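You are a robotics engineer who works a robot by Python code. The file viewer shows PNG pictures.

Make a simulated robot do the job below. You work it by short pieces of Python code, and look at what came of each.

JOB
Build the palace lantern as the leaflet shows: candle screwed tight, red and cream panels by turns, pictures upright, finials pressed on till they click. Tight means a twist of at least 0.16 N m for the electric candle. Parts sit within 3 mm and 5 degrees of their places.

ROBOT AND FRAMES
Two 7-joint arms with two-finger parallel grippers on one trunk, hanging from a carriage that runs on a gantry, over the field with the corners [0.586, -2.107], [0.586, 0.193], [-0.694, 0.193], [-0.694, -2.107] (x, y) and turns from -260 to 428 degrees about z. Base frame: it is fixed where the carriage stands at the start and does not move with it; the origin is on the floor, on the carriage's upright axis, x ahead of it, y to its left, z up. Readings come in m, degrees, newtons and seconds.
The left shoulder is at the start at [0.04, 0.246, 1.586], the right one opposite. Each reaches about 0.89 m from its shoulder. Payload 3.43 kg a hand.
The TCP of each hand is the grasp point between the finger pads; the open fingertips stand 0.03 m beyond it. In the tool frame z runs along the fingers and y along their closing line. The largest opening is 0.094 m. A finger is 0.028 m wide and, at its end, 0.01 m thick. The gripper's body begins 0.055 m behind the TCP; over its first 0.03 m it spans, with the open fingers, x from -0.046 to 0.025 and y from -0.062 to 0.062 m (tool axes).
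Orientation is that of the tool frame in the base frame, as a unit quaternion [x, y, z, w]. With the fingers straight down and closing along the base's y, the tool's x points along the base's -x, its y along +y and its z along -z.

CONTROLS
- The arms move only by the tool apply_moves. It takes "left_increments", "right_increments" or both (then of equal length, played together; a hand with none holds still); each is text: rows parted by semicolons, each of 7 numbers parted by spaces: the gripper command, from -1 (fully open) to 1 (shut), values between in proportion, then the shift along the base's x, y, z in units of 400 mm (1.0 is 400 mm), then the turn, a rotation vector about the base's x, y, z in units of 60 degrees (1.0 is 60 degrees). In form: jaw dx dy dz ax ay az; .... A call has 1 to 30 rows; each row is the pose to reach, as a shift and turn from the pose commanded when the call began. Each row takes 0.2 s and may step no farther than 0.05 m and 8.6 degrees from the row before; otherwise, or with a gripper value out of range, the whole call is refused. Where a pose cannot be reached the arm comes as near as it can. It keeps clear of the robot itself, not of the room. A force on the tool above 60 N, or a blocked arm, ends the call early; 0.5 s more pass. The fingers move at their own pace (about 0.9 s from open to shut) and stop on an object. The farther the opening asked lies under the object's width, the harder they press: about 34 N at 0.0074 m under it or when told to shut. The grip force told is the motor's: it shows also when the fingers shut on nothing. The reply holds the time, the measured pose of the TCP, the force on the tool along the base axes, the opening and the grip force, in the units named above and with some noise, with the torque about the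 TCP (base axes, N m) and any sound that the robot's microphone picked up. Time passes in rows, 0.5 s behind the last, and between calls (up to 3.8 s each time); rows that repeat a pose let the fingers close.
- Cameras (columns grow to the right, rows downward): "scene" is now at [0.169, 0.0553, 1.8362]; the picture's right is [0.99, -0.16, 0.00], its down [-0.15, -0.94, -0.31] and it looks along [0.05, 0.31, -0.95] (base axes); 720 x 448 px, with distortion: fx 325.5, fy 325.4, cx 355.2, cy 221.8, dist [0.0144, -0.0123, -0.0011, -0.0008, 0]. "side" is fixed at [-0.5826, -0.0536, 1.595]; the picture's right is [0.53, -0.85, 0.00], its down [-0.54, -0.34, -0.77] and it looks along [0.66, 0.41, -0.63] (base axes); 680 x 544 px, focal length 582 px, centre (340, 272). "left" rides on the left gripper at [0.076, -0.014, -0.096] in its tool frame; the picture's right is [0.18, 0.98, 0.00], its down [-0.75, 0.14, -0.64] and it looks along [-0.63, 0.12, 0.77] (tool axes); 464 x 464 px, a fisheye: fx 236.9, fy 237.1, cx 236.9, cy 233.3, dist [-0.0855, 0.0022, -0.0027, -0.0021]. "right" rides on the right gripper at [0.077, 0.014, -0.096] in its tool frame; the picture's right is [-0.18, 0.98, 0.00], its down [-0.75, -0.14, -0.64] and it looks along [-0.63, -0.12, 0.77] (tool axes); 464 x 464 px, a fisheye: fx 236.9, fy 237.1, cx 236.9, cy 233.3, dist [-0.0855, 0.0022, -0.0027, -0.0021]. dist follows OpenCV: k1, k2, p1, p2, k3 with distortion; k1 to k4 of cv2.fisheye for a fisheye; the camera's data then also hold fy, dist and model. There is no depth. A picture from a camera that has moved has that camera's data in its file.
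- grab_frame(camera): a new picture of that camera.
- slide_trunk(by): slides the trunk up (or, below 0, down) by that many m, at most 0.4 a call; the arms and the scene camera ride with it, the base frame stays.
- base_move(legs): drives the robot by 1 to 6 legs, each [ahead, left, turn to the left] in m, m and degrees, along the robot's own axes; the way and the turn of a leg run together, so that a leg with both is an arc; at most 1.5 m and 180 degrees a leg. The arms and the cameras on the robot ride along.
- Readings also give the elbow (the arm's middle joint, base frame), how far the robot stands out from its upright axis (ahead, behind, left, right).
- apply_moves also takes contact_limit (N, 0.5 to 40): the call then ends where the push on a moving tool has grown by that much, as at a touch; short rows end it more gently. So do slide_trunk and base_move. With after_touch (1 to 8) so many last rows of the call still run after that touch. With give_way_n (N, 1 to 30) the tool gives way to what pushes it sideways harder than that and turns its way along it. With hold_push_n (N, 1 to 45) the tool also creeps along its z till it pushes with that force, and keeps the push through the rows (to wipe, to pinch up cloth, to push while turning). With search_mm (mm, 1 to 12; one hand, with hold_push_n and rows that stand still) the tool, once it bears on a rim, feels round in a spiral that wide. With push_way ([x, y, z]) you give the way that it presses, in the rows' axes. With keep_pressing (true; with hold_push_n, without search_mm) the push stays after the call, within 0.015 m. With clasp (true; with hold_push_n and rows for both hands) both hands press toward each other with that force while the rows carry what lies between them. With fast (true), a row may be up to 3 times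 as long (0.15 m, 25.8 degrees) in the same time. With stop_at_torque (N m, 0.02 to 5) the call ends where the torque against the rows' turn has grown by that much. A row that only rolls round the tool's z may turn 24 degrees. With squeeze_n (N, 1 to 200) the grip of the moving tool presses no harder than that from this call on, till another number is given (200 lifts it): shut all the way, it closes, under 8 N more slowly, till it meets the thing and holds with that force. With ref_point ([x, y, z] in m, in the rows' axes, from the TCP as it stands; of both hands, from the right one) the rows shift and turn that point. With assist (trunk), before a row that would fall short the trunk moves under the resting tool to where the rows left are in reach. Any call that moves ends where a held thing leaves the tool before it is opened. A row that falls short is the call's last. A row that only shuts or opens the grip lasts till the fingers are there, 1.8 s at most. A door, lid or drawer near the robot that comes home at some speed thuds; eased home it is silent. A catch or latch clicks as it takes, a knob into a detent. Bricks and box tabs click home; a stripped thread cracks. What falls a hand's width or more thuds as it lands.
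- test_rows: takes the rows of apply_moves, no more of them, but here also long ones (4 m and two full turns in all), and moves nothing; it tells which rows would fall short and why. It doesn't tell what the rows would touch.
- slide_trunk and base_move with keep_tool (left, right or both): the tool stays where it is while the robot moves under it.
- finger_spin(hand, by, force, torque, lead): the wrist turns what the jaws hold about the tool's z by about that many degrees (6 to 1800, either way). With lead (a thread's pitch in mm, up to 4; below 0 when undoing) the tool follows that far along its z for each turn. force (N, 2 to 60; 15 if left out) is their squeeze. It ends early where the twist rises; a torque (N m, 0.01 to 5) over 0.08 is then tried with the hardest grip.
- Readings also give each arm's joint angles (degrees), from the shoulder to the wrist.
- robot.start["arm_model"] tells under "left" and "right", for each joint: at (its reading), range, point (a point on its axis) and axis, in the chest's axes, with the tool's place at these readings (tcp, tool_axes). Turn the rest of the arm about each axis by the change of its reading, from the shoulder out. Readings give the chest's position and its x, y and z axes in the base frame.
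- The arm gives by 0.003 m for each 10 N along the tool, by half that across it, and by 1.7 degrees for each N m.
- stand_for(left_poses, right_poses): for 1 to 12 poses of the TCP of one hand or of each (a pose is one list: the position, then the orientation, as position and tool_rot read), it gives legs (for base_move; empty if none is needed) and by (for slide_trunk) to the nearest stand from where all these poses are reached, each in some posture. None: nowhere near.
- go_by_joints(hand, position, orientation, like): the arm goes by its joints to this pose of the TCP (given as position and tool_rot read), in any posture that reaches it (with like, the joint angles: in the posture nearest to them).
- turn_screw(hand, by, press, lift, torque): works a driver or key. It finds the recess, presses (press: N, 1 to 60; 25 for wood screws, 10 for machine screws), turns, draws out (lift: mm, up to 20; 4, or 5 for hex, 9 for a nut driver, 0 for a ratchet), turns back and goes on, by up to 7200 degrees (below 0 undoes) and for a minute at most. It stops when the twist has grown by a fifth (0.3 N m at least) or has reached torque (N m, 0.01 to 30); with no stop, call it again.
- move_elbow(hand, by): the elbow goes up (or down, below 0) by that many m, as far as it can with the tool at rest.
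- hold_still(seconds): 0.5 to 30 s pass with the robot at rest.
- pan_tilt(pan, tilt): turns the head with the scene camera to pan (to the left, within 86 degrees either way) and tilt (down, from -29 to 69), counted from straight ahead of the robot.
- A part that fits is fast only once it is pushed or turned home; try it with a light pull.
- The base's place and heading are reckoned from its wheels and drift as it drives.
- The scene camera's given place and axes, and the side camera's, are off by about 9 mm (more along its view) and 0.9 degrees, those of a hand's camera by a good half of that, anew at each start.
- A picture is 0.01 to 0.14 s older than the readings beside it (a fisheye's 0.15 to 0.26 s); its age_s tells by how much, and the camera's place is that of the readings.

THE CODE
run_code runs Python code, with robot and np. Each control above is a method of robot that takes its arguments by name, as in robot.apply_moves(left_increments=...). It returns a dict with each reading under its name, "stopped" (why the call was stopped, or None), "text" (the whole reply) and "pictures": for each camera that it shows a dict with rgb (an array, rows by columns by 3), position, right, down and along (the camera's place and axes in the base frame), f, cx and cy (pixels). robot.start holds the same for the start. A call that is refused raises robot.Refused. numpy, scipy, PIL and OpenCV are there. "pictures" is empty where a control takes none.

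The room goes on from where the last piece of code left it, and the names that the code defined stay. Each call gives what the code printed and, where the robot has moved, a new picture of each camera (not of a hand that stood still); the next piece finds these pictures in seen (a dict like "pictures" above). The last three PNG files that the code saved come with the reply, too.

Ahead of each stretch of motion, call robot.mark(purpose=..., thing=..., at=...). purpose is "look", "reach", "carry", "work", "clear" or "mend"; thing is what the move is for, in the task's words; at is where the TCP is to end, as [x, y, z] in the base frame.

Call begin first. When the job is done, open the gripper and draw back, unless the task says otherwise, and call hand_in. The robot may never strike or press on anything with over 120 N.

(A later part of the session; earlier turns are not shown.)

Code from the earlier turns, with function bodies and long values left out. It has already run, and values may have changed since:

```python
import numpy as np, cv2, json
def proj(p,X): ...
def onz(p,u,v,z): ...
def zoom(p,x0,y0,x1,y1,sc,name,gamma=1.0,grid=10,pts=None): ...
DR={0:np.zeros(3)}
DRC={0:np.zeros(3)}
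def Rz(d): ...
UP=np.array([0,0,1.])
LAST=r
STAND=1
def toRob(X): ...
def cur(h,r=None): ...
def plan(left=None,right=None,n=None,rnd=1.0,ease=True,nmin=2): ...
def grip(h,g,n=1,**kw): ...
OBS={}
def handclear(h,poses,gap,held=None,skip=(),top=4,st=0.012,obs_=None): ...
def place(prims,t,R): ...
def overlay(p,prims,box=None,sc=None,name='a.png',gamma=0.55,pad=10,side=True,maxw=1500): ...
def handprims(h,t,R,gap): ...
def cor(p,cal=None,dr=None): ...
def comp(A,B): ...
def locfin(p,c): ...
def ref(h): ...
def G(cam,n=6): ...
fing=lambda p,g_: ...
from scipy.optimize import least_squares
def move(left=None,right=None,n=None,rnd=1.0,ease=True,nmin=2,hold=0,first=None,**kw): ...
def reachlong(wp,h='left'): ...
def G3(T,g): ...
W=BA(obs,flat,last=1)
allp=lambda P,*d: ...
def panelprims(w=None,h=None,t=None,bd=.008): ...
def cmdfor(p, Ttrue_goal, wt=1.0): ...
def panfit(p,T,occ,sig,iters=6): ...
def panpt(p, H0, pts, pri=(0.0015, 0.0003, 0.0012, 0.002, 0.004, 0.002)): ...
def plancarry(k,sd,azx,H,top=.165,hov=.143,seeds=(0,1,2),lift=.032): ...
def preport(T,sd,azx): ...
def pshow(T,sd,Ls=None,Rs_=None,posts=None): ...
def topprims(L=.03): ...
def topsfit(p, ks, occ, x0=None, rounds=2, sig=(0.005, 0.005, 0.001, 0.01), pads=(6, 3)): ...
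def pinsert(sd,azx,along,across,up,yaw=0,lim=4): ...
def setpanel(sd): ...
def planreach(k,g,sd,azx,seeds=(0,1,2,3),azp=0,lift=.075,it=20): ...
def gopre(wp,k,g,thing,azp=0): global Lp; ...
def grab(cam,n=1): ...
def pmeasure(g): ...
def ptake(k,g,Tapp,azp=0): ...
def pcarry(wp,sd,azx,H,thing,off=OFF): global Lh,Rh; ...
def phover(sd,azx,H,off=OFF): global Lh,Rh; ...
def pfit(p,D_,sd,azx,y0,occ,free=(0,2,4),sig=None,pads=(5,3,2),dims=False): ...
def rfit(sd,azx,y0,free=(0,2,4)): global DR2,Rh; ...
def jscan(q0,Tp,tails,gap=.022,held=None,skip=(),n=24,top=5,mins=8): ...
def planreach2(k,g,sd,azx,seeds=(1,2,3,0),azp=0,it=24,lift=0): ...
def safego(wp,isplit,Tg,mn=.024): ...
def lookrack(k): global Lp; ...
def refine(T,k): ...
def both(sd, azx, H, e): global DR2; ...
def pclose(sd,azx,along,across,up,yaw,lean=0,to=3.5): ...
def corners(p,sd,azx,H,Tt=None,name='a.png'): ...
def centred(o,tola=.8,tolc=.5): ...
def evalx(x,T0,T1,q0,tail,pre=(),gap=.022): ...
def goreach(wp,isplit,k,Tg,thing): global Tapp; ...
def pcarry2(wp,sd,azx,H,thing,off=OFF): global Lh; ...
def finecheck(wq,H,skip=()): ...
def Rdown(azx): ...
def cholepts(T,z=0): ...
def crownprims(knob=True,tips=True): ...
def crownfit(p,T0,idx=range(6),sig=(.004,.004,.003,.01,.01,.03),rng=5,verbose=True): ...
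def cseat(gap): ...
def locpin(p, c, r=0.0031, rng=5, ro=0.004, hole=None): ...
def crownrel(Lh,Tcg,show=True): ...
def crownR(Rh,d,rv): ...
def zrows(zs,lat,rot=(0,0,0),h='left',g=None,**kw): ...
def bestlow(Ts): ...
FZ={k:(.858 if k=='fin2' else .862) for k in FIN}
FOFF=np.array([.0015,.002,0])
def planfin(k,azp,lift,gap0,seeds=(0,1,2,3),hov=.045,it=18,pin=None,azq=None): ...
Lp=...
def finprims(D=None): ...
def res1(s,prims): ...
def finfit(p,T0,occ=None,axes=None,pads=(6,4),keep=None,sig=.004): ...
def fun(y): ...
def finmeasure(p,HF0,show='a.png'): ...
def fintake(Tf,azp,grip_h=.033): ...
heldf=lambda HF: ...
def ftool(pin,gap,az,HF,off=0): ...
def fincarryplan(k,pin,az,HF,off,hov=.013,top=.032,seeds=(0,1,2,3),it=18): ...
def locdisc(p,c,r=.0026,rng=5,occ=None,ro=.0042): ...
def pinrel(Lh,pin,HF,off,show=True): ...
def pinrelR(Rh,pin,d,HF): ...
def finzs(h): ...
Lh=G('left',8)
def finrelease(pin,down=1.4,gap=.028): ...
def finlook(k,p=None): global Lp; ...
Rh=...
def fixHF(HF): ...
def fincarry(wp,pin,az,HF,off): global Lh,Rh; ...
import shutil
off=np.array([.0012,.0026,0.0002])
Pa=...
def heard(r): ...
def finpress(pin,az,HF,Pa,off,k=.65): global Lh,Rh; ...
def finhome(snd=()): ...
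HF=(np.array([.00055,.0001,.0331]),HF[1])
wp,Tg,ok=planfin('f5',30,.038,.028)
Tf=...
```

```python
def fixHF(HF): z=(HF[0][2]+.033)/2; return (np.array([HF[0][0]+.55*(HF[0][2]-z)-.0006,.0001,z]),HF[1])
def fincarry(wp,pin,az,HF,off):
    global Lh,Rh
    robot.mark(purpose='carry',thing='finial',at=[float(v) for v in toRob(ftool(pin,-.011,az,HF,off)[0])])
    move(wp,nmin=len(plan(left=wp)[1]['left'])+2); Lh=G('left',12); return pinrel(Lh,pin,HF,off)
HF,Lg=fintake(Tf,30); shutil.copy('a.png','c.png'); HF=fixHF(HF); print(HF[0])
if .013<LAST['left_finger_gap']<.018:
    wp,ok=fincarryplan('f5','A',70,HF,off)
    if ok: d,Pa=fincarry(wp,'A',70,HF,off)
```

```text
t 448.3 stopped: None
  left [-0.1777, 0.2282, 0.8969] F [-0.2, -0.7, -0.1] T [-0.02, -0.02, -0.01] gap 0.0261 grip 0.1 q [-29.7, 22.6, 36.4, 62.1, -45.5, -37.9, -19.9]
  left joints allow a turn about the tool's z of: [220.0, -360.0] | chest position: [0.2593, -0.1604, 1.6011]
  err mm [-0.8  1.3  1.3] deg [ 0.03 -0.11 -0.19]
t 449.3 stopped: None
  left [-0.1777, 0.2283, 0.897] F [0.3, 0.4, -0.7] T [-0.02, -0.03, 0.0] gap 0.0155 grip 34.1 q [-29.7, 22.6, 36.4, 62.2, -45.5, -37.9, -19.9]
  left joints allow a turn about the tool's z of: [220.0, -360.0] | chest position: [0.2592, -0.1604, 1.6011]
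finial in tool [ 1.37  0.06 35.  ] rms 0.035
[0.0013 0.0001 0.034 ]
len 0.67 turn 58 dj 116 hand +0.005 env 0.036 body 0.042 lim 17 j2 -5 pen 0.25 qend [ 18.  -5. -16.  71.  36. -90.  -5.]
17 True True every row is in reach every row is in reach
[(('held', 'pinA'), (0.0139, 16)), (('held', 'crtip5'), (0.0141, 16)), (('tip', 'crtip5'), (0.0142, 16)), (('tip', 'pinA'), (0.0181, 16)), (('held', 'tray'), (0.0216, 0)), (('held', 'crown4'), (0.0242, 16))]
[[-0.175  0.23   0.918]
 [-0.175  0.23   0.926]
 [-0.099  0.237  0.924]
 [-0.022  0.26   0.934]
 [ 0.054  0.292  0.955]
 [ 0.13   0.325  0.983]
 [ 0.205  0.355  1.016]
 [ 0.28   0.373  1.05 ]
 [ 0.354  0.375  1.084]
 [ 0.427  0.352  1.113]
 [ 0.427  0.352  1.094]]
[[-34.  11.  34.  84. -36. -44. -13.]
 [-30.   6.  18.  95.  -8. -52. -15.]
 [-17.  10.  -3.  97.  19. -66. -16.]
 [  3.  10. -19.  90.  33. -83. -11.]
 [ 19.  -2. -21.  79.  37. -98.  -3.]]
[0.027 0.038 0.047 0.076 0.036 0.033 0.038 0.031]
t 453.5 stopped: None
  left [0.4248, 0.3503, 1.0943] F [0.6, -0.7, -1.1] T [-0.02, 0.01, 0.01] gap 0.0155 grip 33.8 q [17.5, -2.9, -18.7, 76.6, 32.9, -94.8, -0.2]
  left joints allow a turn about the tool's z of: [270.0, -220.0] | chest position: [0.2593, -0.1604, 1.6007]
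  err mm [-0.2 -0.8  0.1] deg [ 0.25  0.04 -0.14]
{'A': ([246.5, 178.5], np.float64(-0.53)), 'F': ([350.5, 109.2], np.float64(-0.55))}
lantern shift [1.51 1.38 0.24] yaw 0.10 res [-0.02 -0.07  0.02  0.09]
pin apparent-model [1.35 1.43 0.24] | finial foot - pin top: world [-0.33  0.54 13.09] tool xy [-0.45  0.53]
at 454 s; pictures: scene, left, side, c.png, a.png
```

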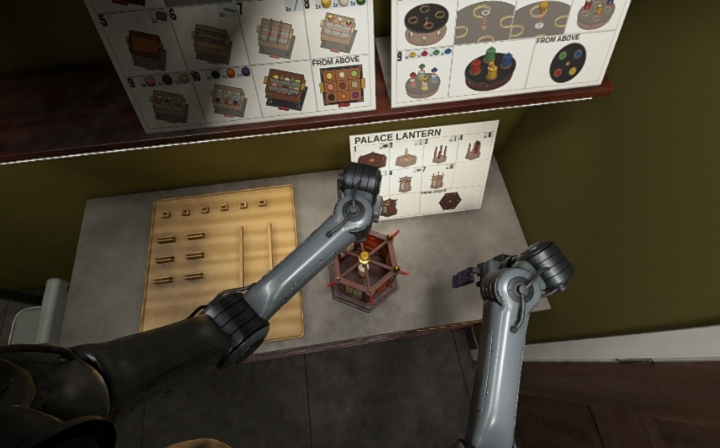

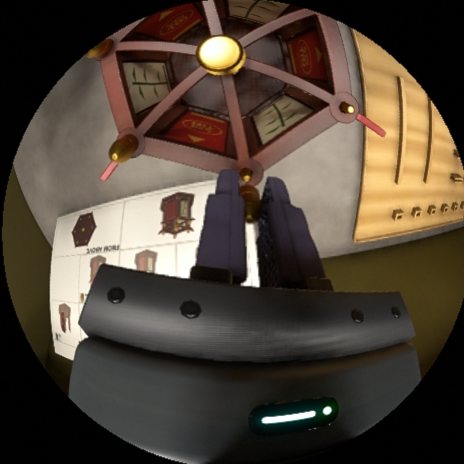

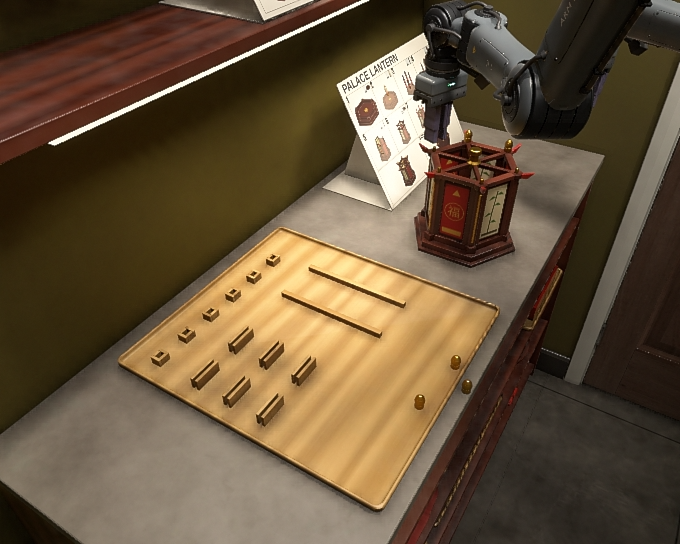

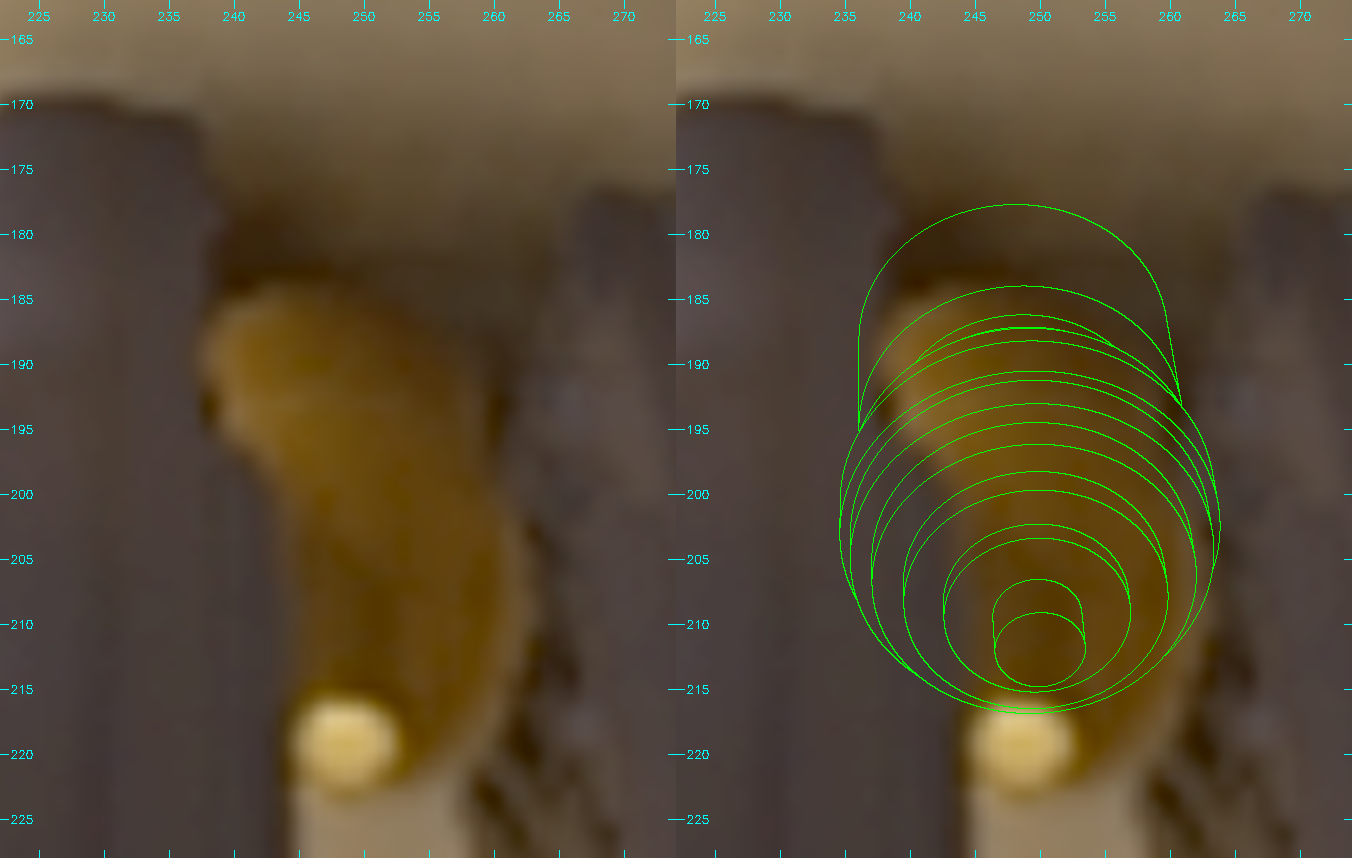

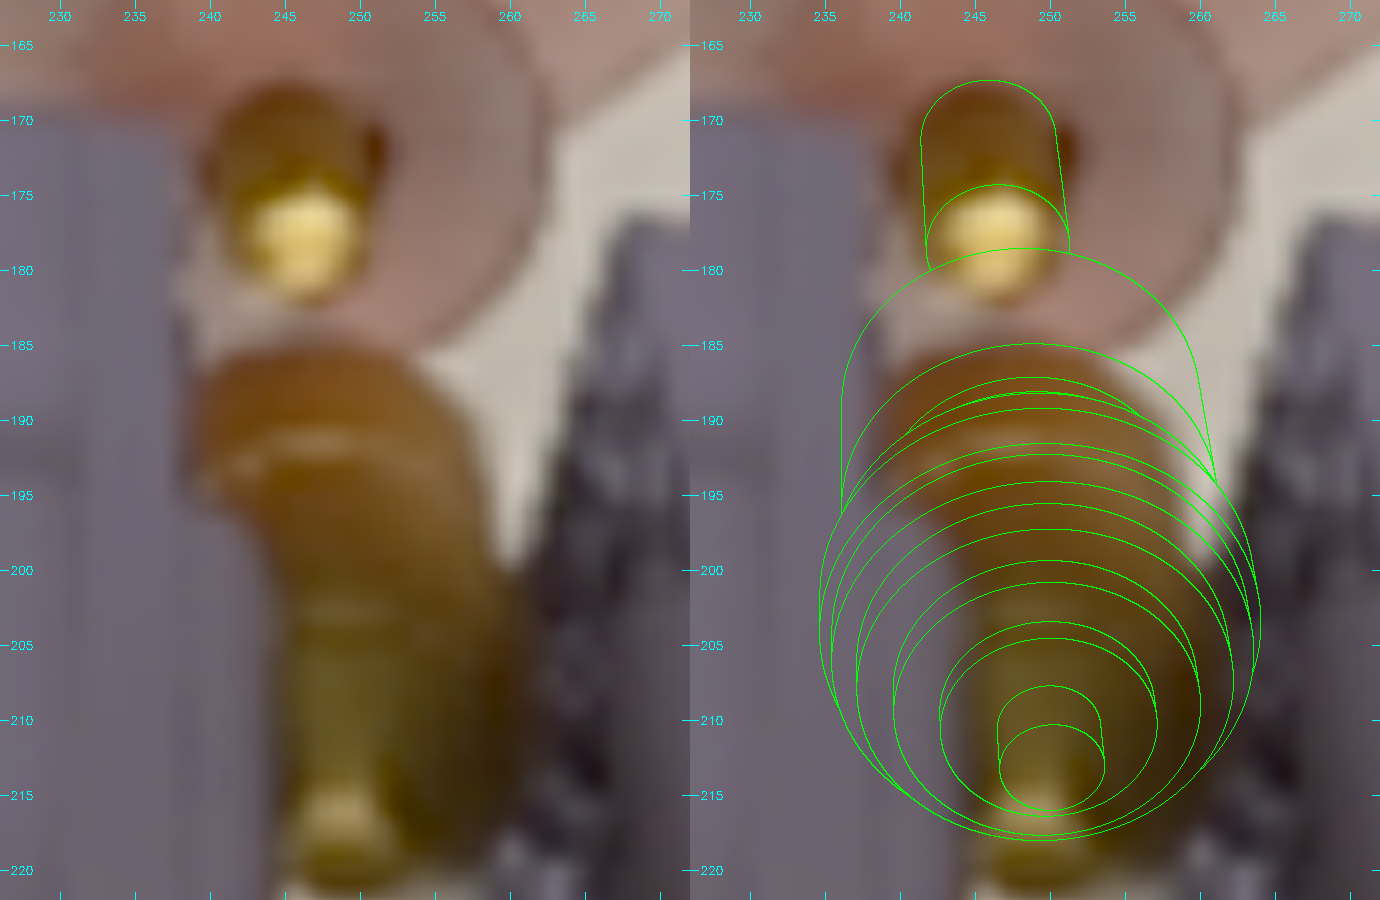

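```python
def finHF(p,z):
    d_=DR[STAND]; c_=DRC[STAND]; Z=Rz(np.degrees(d_[2])); Tt=(Z@(np.array(p['tcp'])-c_)+c_+np.array([d_[0],d_[1],0]),Z@np.array(p['Rt'])); q=cor(p)
    top=lambda x:Tt[0]+Tt[1]@np.array([x[0],x[1],z-.025])
    uv,s_=locdisc(p,top([0,0]),r=.0022,rng=7,ro=.0032); x=least_squares(lambda x:proj(q,top(x))[0]-uv,[0,0]).x; print('disc',uv.round(1),round(s_,2),'->',(x*1000).round(2))
    return (np.array([x[0],(x[1]+.0001)/2,z]),np.diag([1.,-1,-1]))
HF=finHF(Lg,.0338); finHF(Lh,.0338); d,Pa=pinrel(Lh,'A',HF,off)
```

```text
disc [248.6 219.1] -0.53 -> [-2.47  0.11]
disc [249.1 216.3] -0.33 -> [-0.65 -0.02]
{'A': ([246.3, 178.0], np.float64(-0.44)), 'F': ([350.5, 109.2], np.float64(-0.55))}
lantern shift [1.36 1.14 0.12] yaw -0.04 res [ 0.02  0.05 -0.01 -0.03]
pin apparent-model [1.43 1.1  0.12] | finial foot - pin top: world [ 0.89  4.43 13.42] tool xy [-4.51  0.71]
at 454 s; pictures: a.png
```

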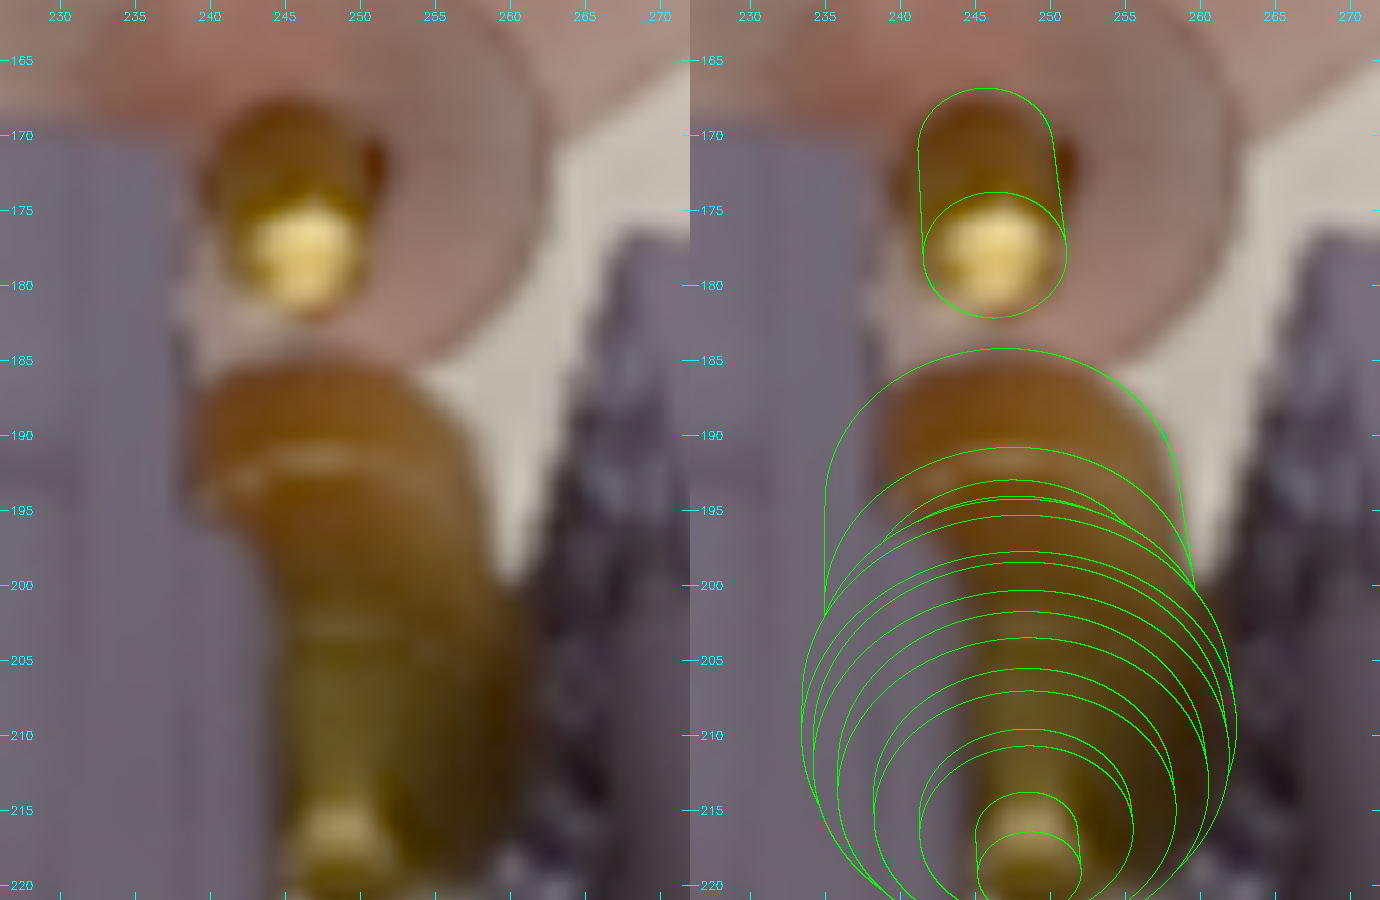

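```python
ok=finpress('A',70,HF,Pa,off,k=.94); print(ok)
```

```text
offset [ 0.89  4.43 13.42]
t 457.8 stopped: stopped in row 19 (left hand): the force on the tool changed by as much as was asked; the commanded pose now lies on the row's line, as far along as the tool got
  left [0.4246, 0.3472, 1.0722] F [0.1, -0.3, 0.6] T [0.02, -0.02, 0.01] gap 0.0155 grip 33.9 q [16.8, -4.4, -16.9, 73.5, 32.2, -91.0, -0.4]
  left joints allow a turn about the tool's z of: [350.0, -90.0] | chest position: [0.2593, -0.1604, 1.6007] | heard: snap
  moved mm [ -0.2  -3.1 -22.1]
below pin top 8.7 ['heard: snap']
t 460.1 stopped: stopped in row 8 (left hand): the force on the tool changed by as much as was asked; the commanded pose now lies on the row's line, as far along as the tool got
  left [0.4246, 0.348, 1.072] F [-0.2, 1.0, 0.2] T [0.05, 0.02, 0.0] gap 0.0155 grip 34.0 q [16.9, -4.4, -17.0, 73.4, 32.2, -91.0, -0.3]
  left joints allow a turn about the tool's z of: [350.0, -90.0] | chest position: [0.2592, -0.1604, 1.6006]
  moved mm [ 0.   0.8 -0.2]
['heard: snap']
t 461.4 stopped: None
  left [0.4249, 0.3465, 1.0715] F [0.4, 0.5, -1.1] T [0.02, -0.02, 0.0] gap 0.0155 grip 33.4 q [16.7, -4.3, -17.2, 73.8, 32.3, -91.2, -0.3]
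  left joints allow a turn about the tool's z of: [350.0, -90.0] | chest position: [0.2592, -0.1605, 1.6007]
  moved mm [ 0.3 -1.5 -0.5]
pull [0.2, -0.08, -1.78]
True
at 461 s; pictures: scene, left, side
```

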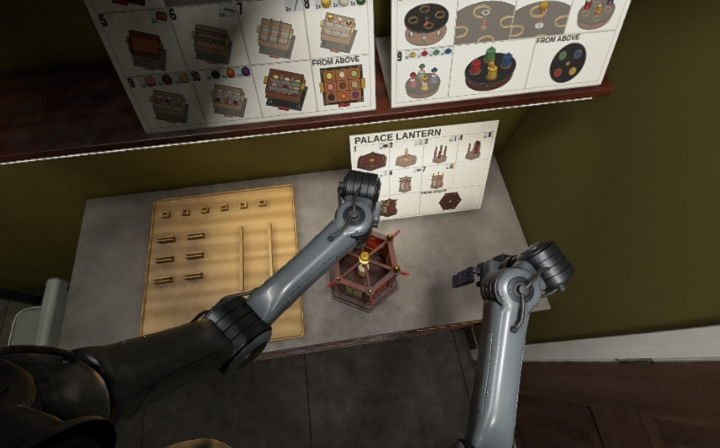

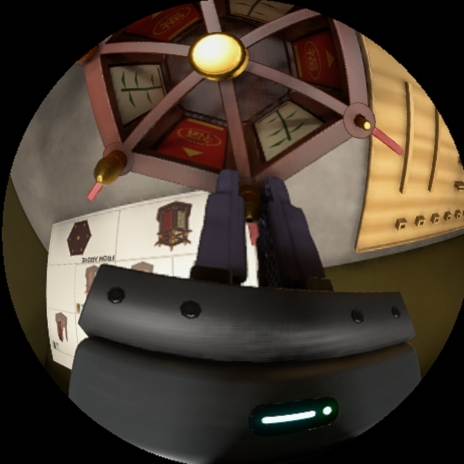

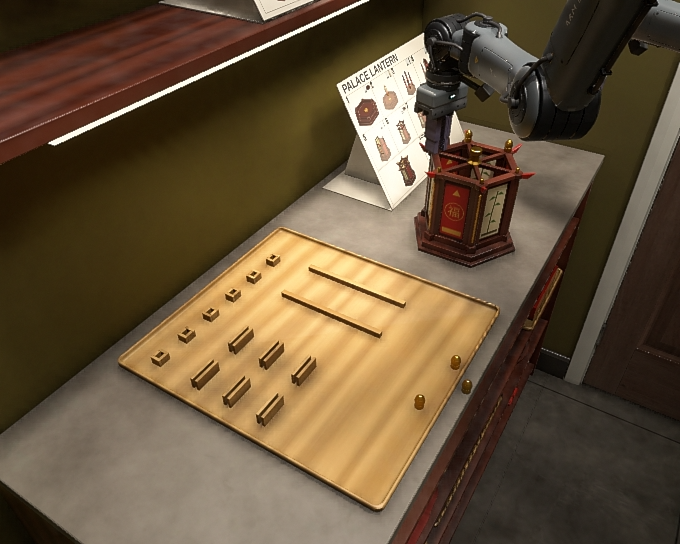

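```python
finrelease('A'); print(OBS['rimB'])
wp,Tg,ok=planfin('f6',80,.038,.028)
print(handclear('left',[Tg],.028,None,('f6',),4))
if ok:
    robot.mark(purpose='reach',thing='finial',at=[float(v) for v in toRob(Tg[0])])
    move(wp); Tf=finlook('f6'); o=OBS['rimB']; overlay(Lp,[('box',o[0]+FOFF,o[1],o[2])]+handprims('left',Tf[0]+UP*.033,Rdown(80),.028)[:4:2],name='b.png',box=(180,90,400,230),sc=6)
```

```text
t 462.3 stopped: None
  left [0.4245, 0.3461, 1.0714] F [0.0, -1.0, 0.2] T [0.01, 0.02, -0.03] gap 0.0282 grip 0.0 q [16.7, -4.4, -17.1, 73.7, 32.2, -90.9, -0.3]
  left joints allow a turn about the tool's z of: [350.0, -90.0] | chest position: [0.2593, -0.1604, 1.6007]
(array([0.009 , 0.6077, 0.8595]), array([[1., 0., 0.],
       [0., 1., 0.],
       [0., 0., 1.]]), array([0.231 , 0.0036, 0.0095]))
len 0.54 turn 41 dj 145 hand +0.001 env 0.076 body 0.060 lim 17 j2 4 pen 0.01 qend [-40.  12.  20.  87. -32. -45.  40.]
15 True True every row is in reach every row is in reach
[(('tip', 'finA'), (0.0064, 0)), (('tip', 'crtip5'), (0.0174, 0)), (('tip', 'pinA'), (0.0221, 0)), (('tip', 'pinF'), (0.0257, 3)), (('tip', 'f6'), (0.0275, 14))]
[[ 0.427  0.347  1.1  ]
 [ 0.427  0.347  1.109]
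 [ 0.365  0.306  1.109]
 [ 0.306  0.271  1.095]
 [ 0.25   0.241  1.073]
 [ 0.195  0.216  1.046]
 [ 0.141  0.195  1.015]
 [ 0.085  0.177  0.985]
 [ 0.026  0.161  0.959]
 [-0.036  0.145  0.94 ]]
[[  4.  10. -29. 100.  40. -97.   6.]
 [-13.  23. -34. 114.  47. -83.  12.]
 [-35.  18. -19. 115.  34. -63.  13.]
 [-47.  12.   1. 110.   4. -52.  27.]
 [-44.  11.  24.  97. -40. -50.  45.]]
[0.029 0.031 0.044 0.073 0.107 0.077 0.044 0.028]
[(('tip', 'tray'), (0.003, 0)), (('tip', 'table'), (0.007, 0)), (('finger', 'tray'), (0.028, 0)), (('finger', 'table'), (0.032, 0))]
t 465.7 stopped: None
  left [-0.0386, 0.1433, 0.9378] F [0.1, -0.6, 0.9] T [0.02, -0.01, 0.02] gap 0.0345 grip 0.1 q [-43.8, 9.3, 26.0, 96.1, -40.1, -50.3, 43.1]
  left joints allow a turn about the tool's z of: [280.0, -70.0] | chest position: [0.2593, -0.1604, 1.6007]
  err mm [-1.  -0.1 -2.2] deg [-0.18 -0.15 -0.08]
apparent-model [0.45 2.3 ] rms 0.050
at 466 s; pictures: scene, left, side, a.png, b.png
```

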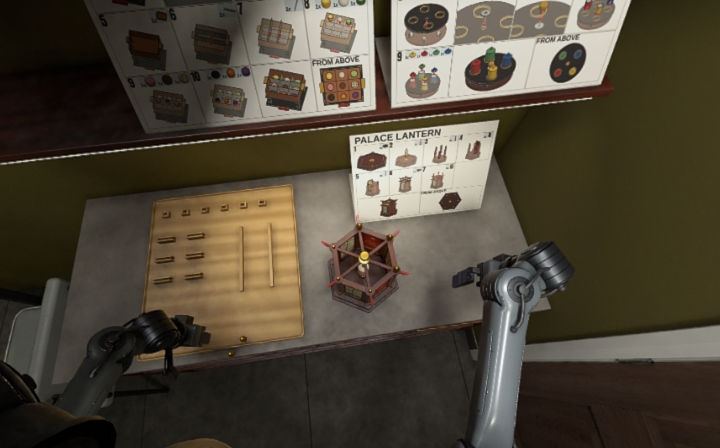

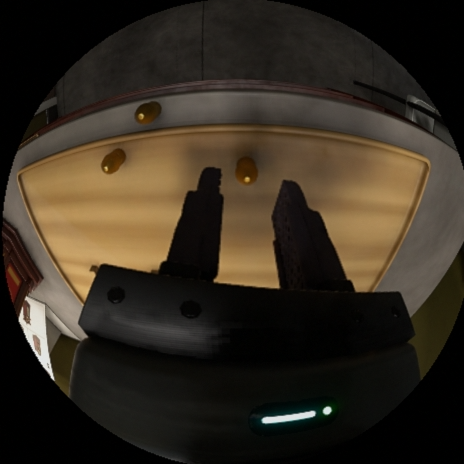

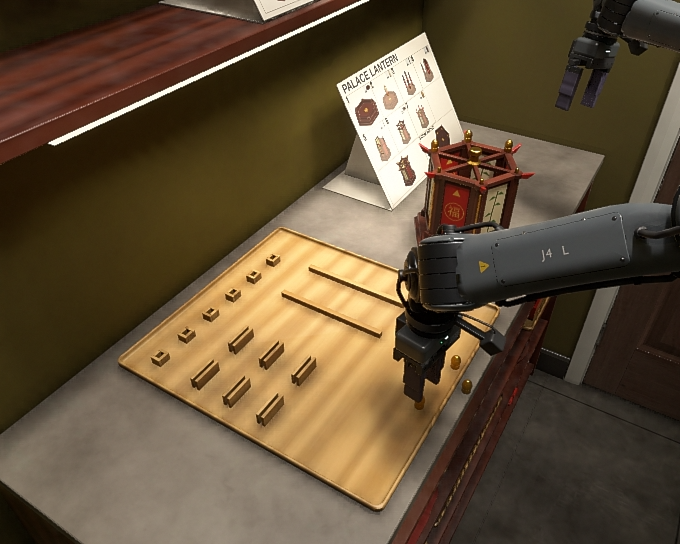

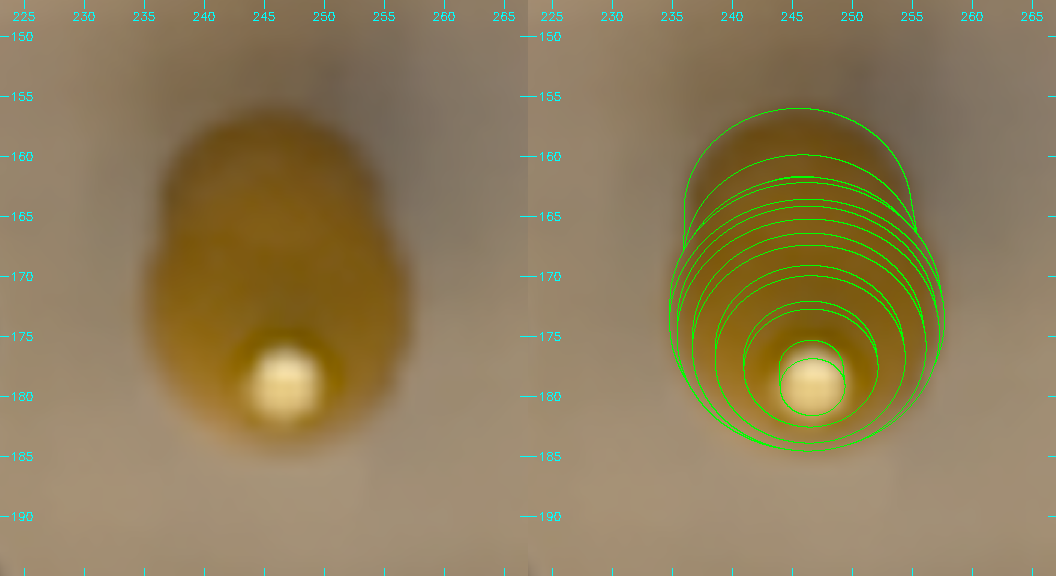

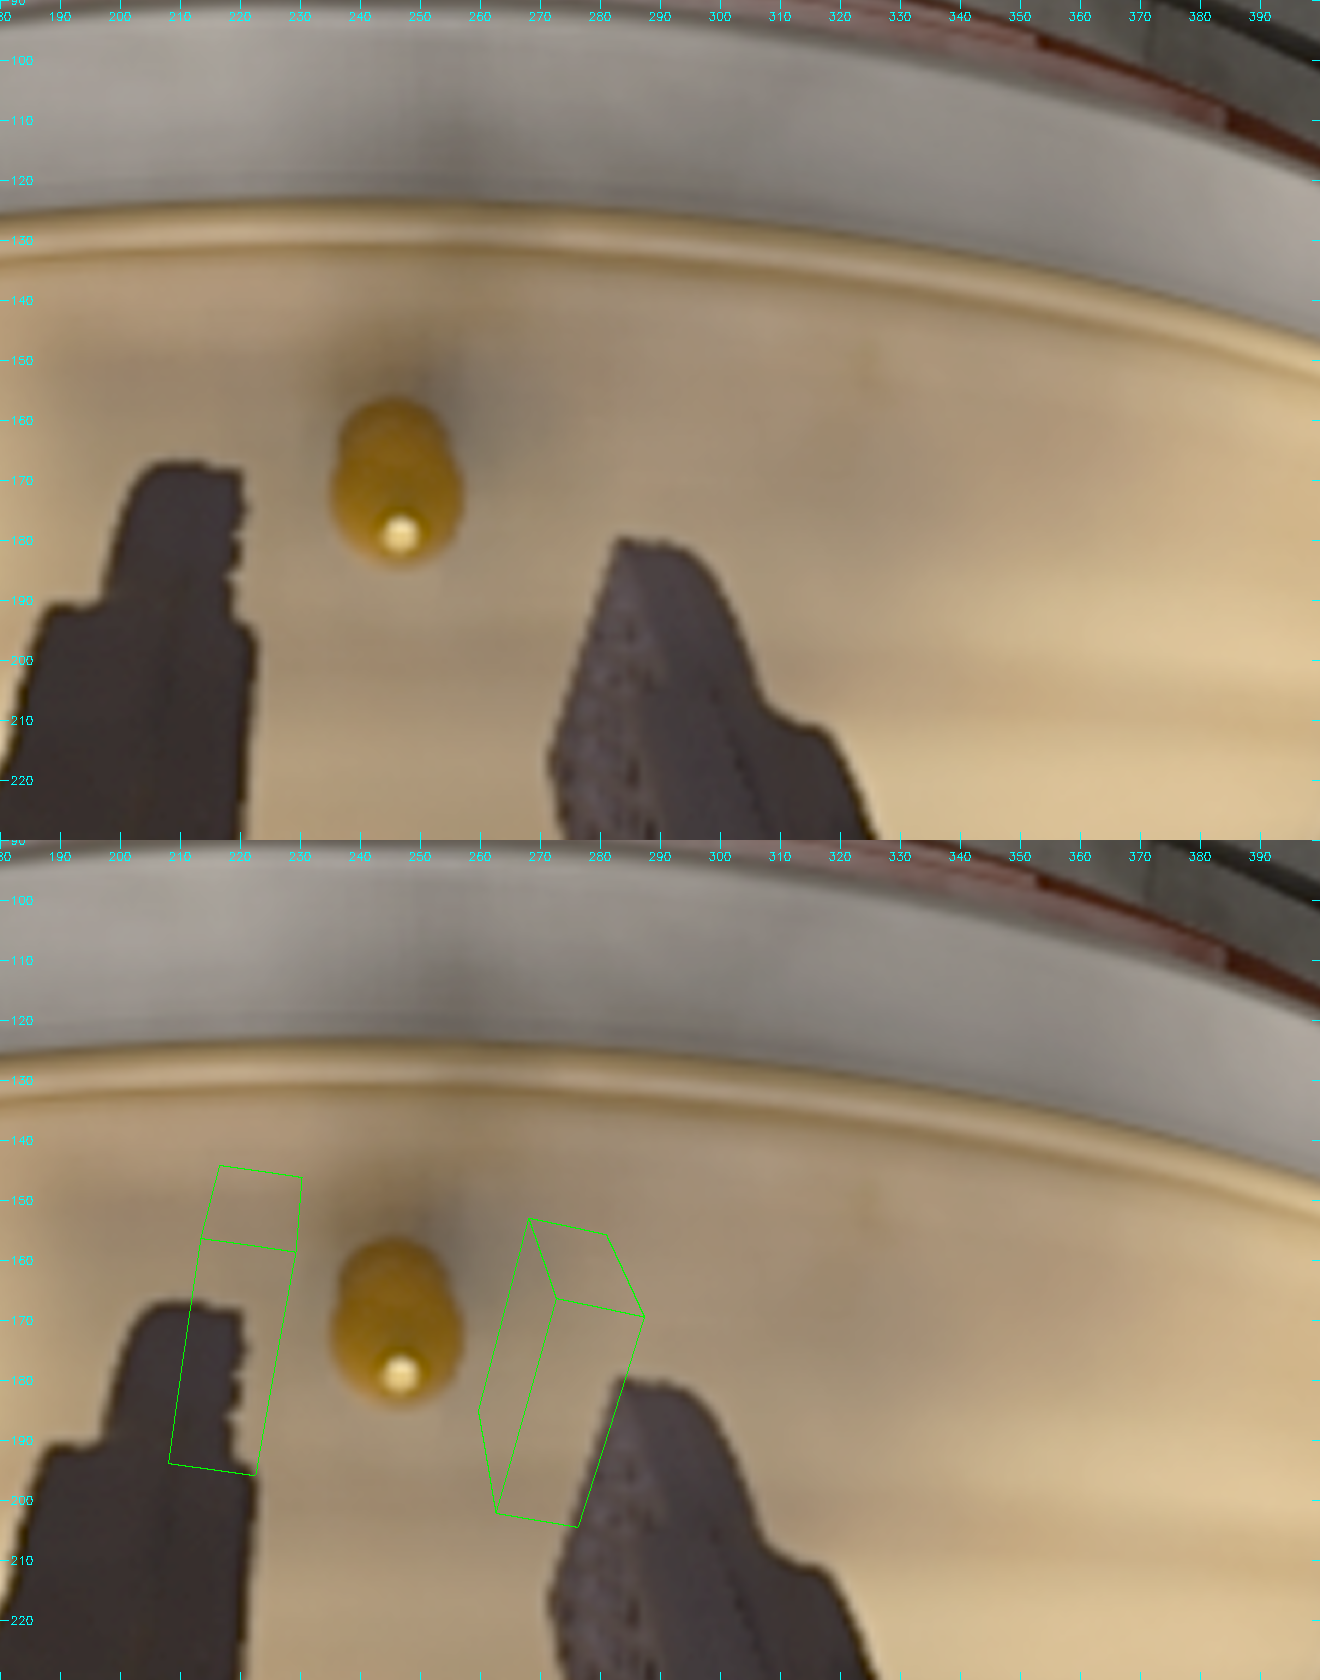

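```python
q=cor(Lp); print('rim top',onz(q,240,128.5,.869).round(4),'outer',onz(q,240,123.3,.862).round(4),'inner',onz(q,240,133,.866).round(4))
for k in('fin1','fin2'):
    uv,_,_=locfin(Lp,W[k]+FOFF); c=onz(q,uv[0],uv[1],FZ[k]+.0115); T,x,rms=finfit(Lp,(np.r_[c[:2],FZ[k]],np.eye(3)),fing(Lp,.034)); print(k,T[0].round(4),W[k].round(4))
zoom(Lp,90,90,190,190,12,'b.png',gamma=.8); Lf6=Lp
def fintake(Tf,azp,grip_h=.033,shift=0):
    tg=Tf[0]+UP*grip_h+shift+.5*(ref('left')[0]-cur('left')[0])*[1,1,0]; Rg=Rdown(azp)
    move([(tg+UP*.022,Rg,.03),(tg,Rg,.026)],n=5); grip('left',0.0,n=2,squeeze_n=40)
    z=(cur('left')[0][2]-Tf[0][2]+grip_h)/2; p=G('left',12); HF=finHF(p,z); T=comp(cur('left'),HF); u=proj(cor(p),T[0]+UP*.012)[0].astype(int)
    overlay(p,place(finprims(),*T),name='c.png',box=(u[0]-26,u[1]-30,u[0]+26,u[1]+26),sc=11); return HF,p
HF,Lg=fintake(Tf,80); print(HF[0])
if .013<LAST['left_finger_gap']<.018:
    wp,ok=fincarryplan('f6','D',80,HF,off)
    if ok: d,Pa=fincarry(wp,'D',80,HF,off)
```

```text
rim top [-0.0324  0.1147  0.869 ] outer [-0.0325  0.1124  0.862 ] inner [-0.0325  0.1189  0.866 ]
fin1 [0.0669 0.1312 0.862 ] [0.0664 0.1284 0.8746]
fin2 [0.0325 0.0971 0.858 ] [0.0326 0.0947 0.8703]
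t 467.7 stopped: None
  left [-0.0391, 0.1445, 0.8965] F [-0.2, 0.3, 0.5] T [-0.01, 0.01, -0.03] gap 0.0262 grip 0.2 q [-39.8, 10.8, 21.7, 86.4, -32.7, -46.0, 38.1]
  left joints allow a turn about the tool's z of: [280.0, -80.0] | chest position: [0.2593, -0.1604, 1.6007]
  err mm [-0.7  0.7  1.5] deg [-0.18 -0.15  0.08]
t 468.4 stopped: None
  left [-0.0391, 0.1446, 0.8965] F [-0.9, 0.1, 0.1] T [0.03, 0.04, -0.01] gap 0.0155 grip 33.5 q [-39.9, 10.8, 21.7, 86.4, -32.7, -46.0, 38.1]
  left joints allow a turn about the tool's z of: [280.0, -80.0] | chest position: [0.2593, -0.1604, 1.6007]
disc [249.9 212.9] -0.39 -> [ 1.53 -0.07]
[0.0015 0.     0.0337]
len 0.52 turn 5 dj 84 hand +0.001 env 0.165 body 0.037 lim 13 j2 1 pen 0.06 qend [ -1.   1. -32.  95.   6. -94.  49.]
14 True True every row is in reach every row is in reach
[(('held', 'pinD'), (0.014, 13)), (('tip', 'crtip2'), (0.0164, 13)), (('held', 'crtip2'), (0.0178, 13)), (('tip', 'pinD'), (0.018, 13)), (('held', 'tray'), (0.0226, 0)), (('held', 'crown1'), (0.0242, 13))]
[[-0.037  0.146  0.917]
 [-0.037  0.146  0.925]
 [ 0.032  0.134  0.938]
 [ 0.098  0.126  0.956]
 [ 0.16   0.121  0.978]
 [ 0.219  0.121  1.004]
 [ 0.275  0.127  1.031]
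 [ 0.329  0.138  1.059]
 [ 0.379  0.156  1.087]
 [ 0.428  0.182  1.113]
 [ 0.428  0.182  1.094]]
[[ -44.    7.   15.  102.  -26.  -56.   40.]
 [ -41.    8.   -3.  110.   -8.  -67.   40.]
 [ -30.   12.  -21.  113.    5.  -80.   45.]
 [ -15.    9.  -31.  111.    7.  -92.   50.]
 [   0.    1.  -32.  102.    6. -102.   50.]]
[0.025 0.041 0.091 0.055 0.05  0.044 0.026 0.033]
t 472.2 stopped: None
  left [0.428, 0.1822, 1.0937] F [0.0, -1.2, 0.8] T [-0.04, 0.01, -0.02] gap 0.0155 grip 33.8 q [-0.1, 1.3, -32.3, 99.2, 7.1, -98.5, 49.1]
  left joints allow a turn about the tool's z of: [150.0, -170.0] | chest position: [0.2593, -0.1604, 1.6007]
  err mm [ 1.8  1.  -0.2] deg [ 0.01  0.16 -0.24]
{'D': ([247.0, 177.5], np.float64(-0.48)), 'E': ([337.1, 229.2], np.float64(-0.57))}
lantern shift [3.07 2.07 0.86] yaw -0.10 res [ 0.1   0.21 -0.12 -0.37]
pin apparent-model [2.98 1.92 0.86] | finial foot - pin top: world [-0.09  1.66 12.12] tool xy [-1.62  0.42]
at 472 s; pictures: scene, left, side, b.png, c.png, a.png
```

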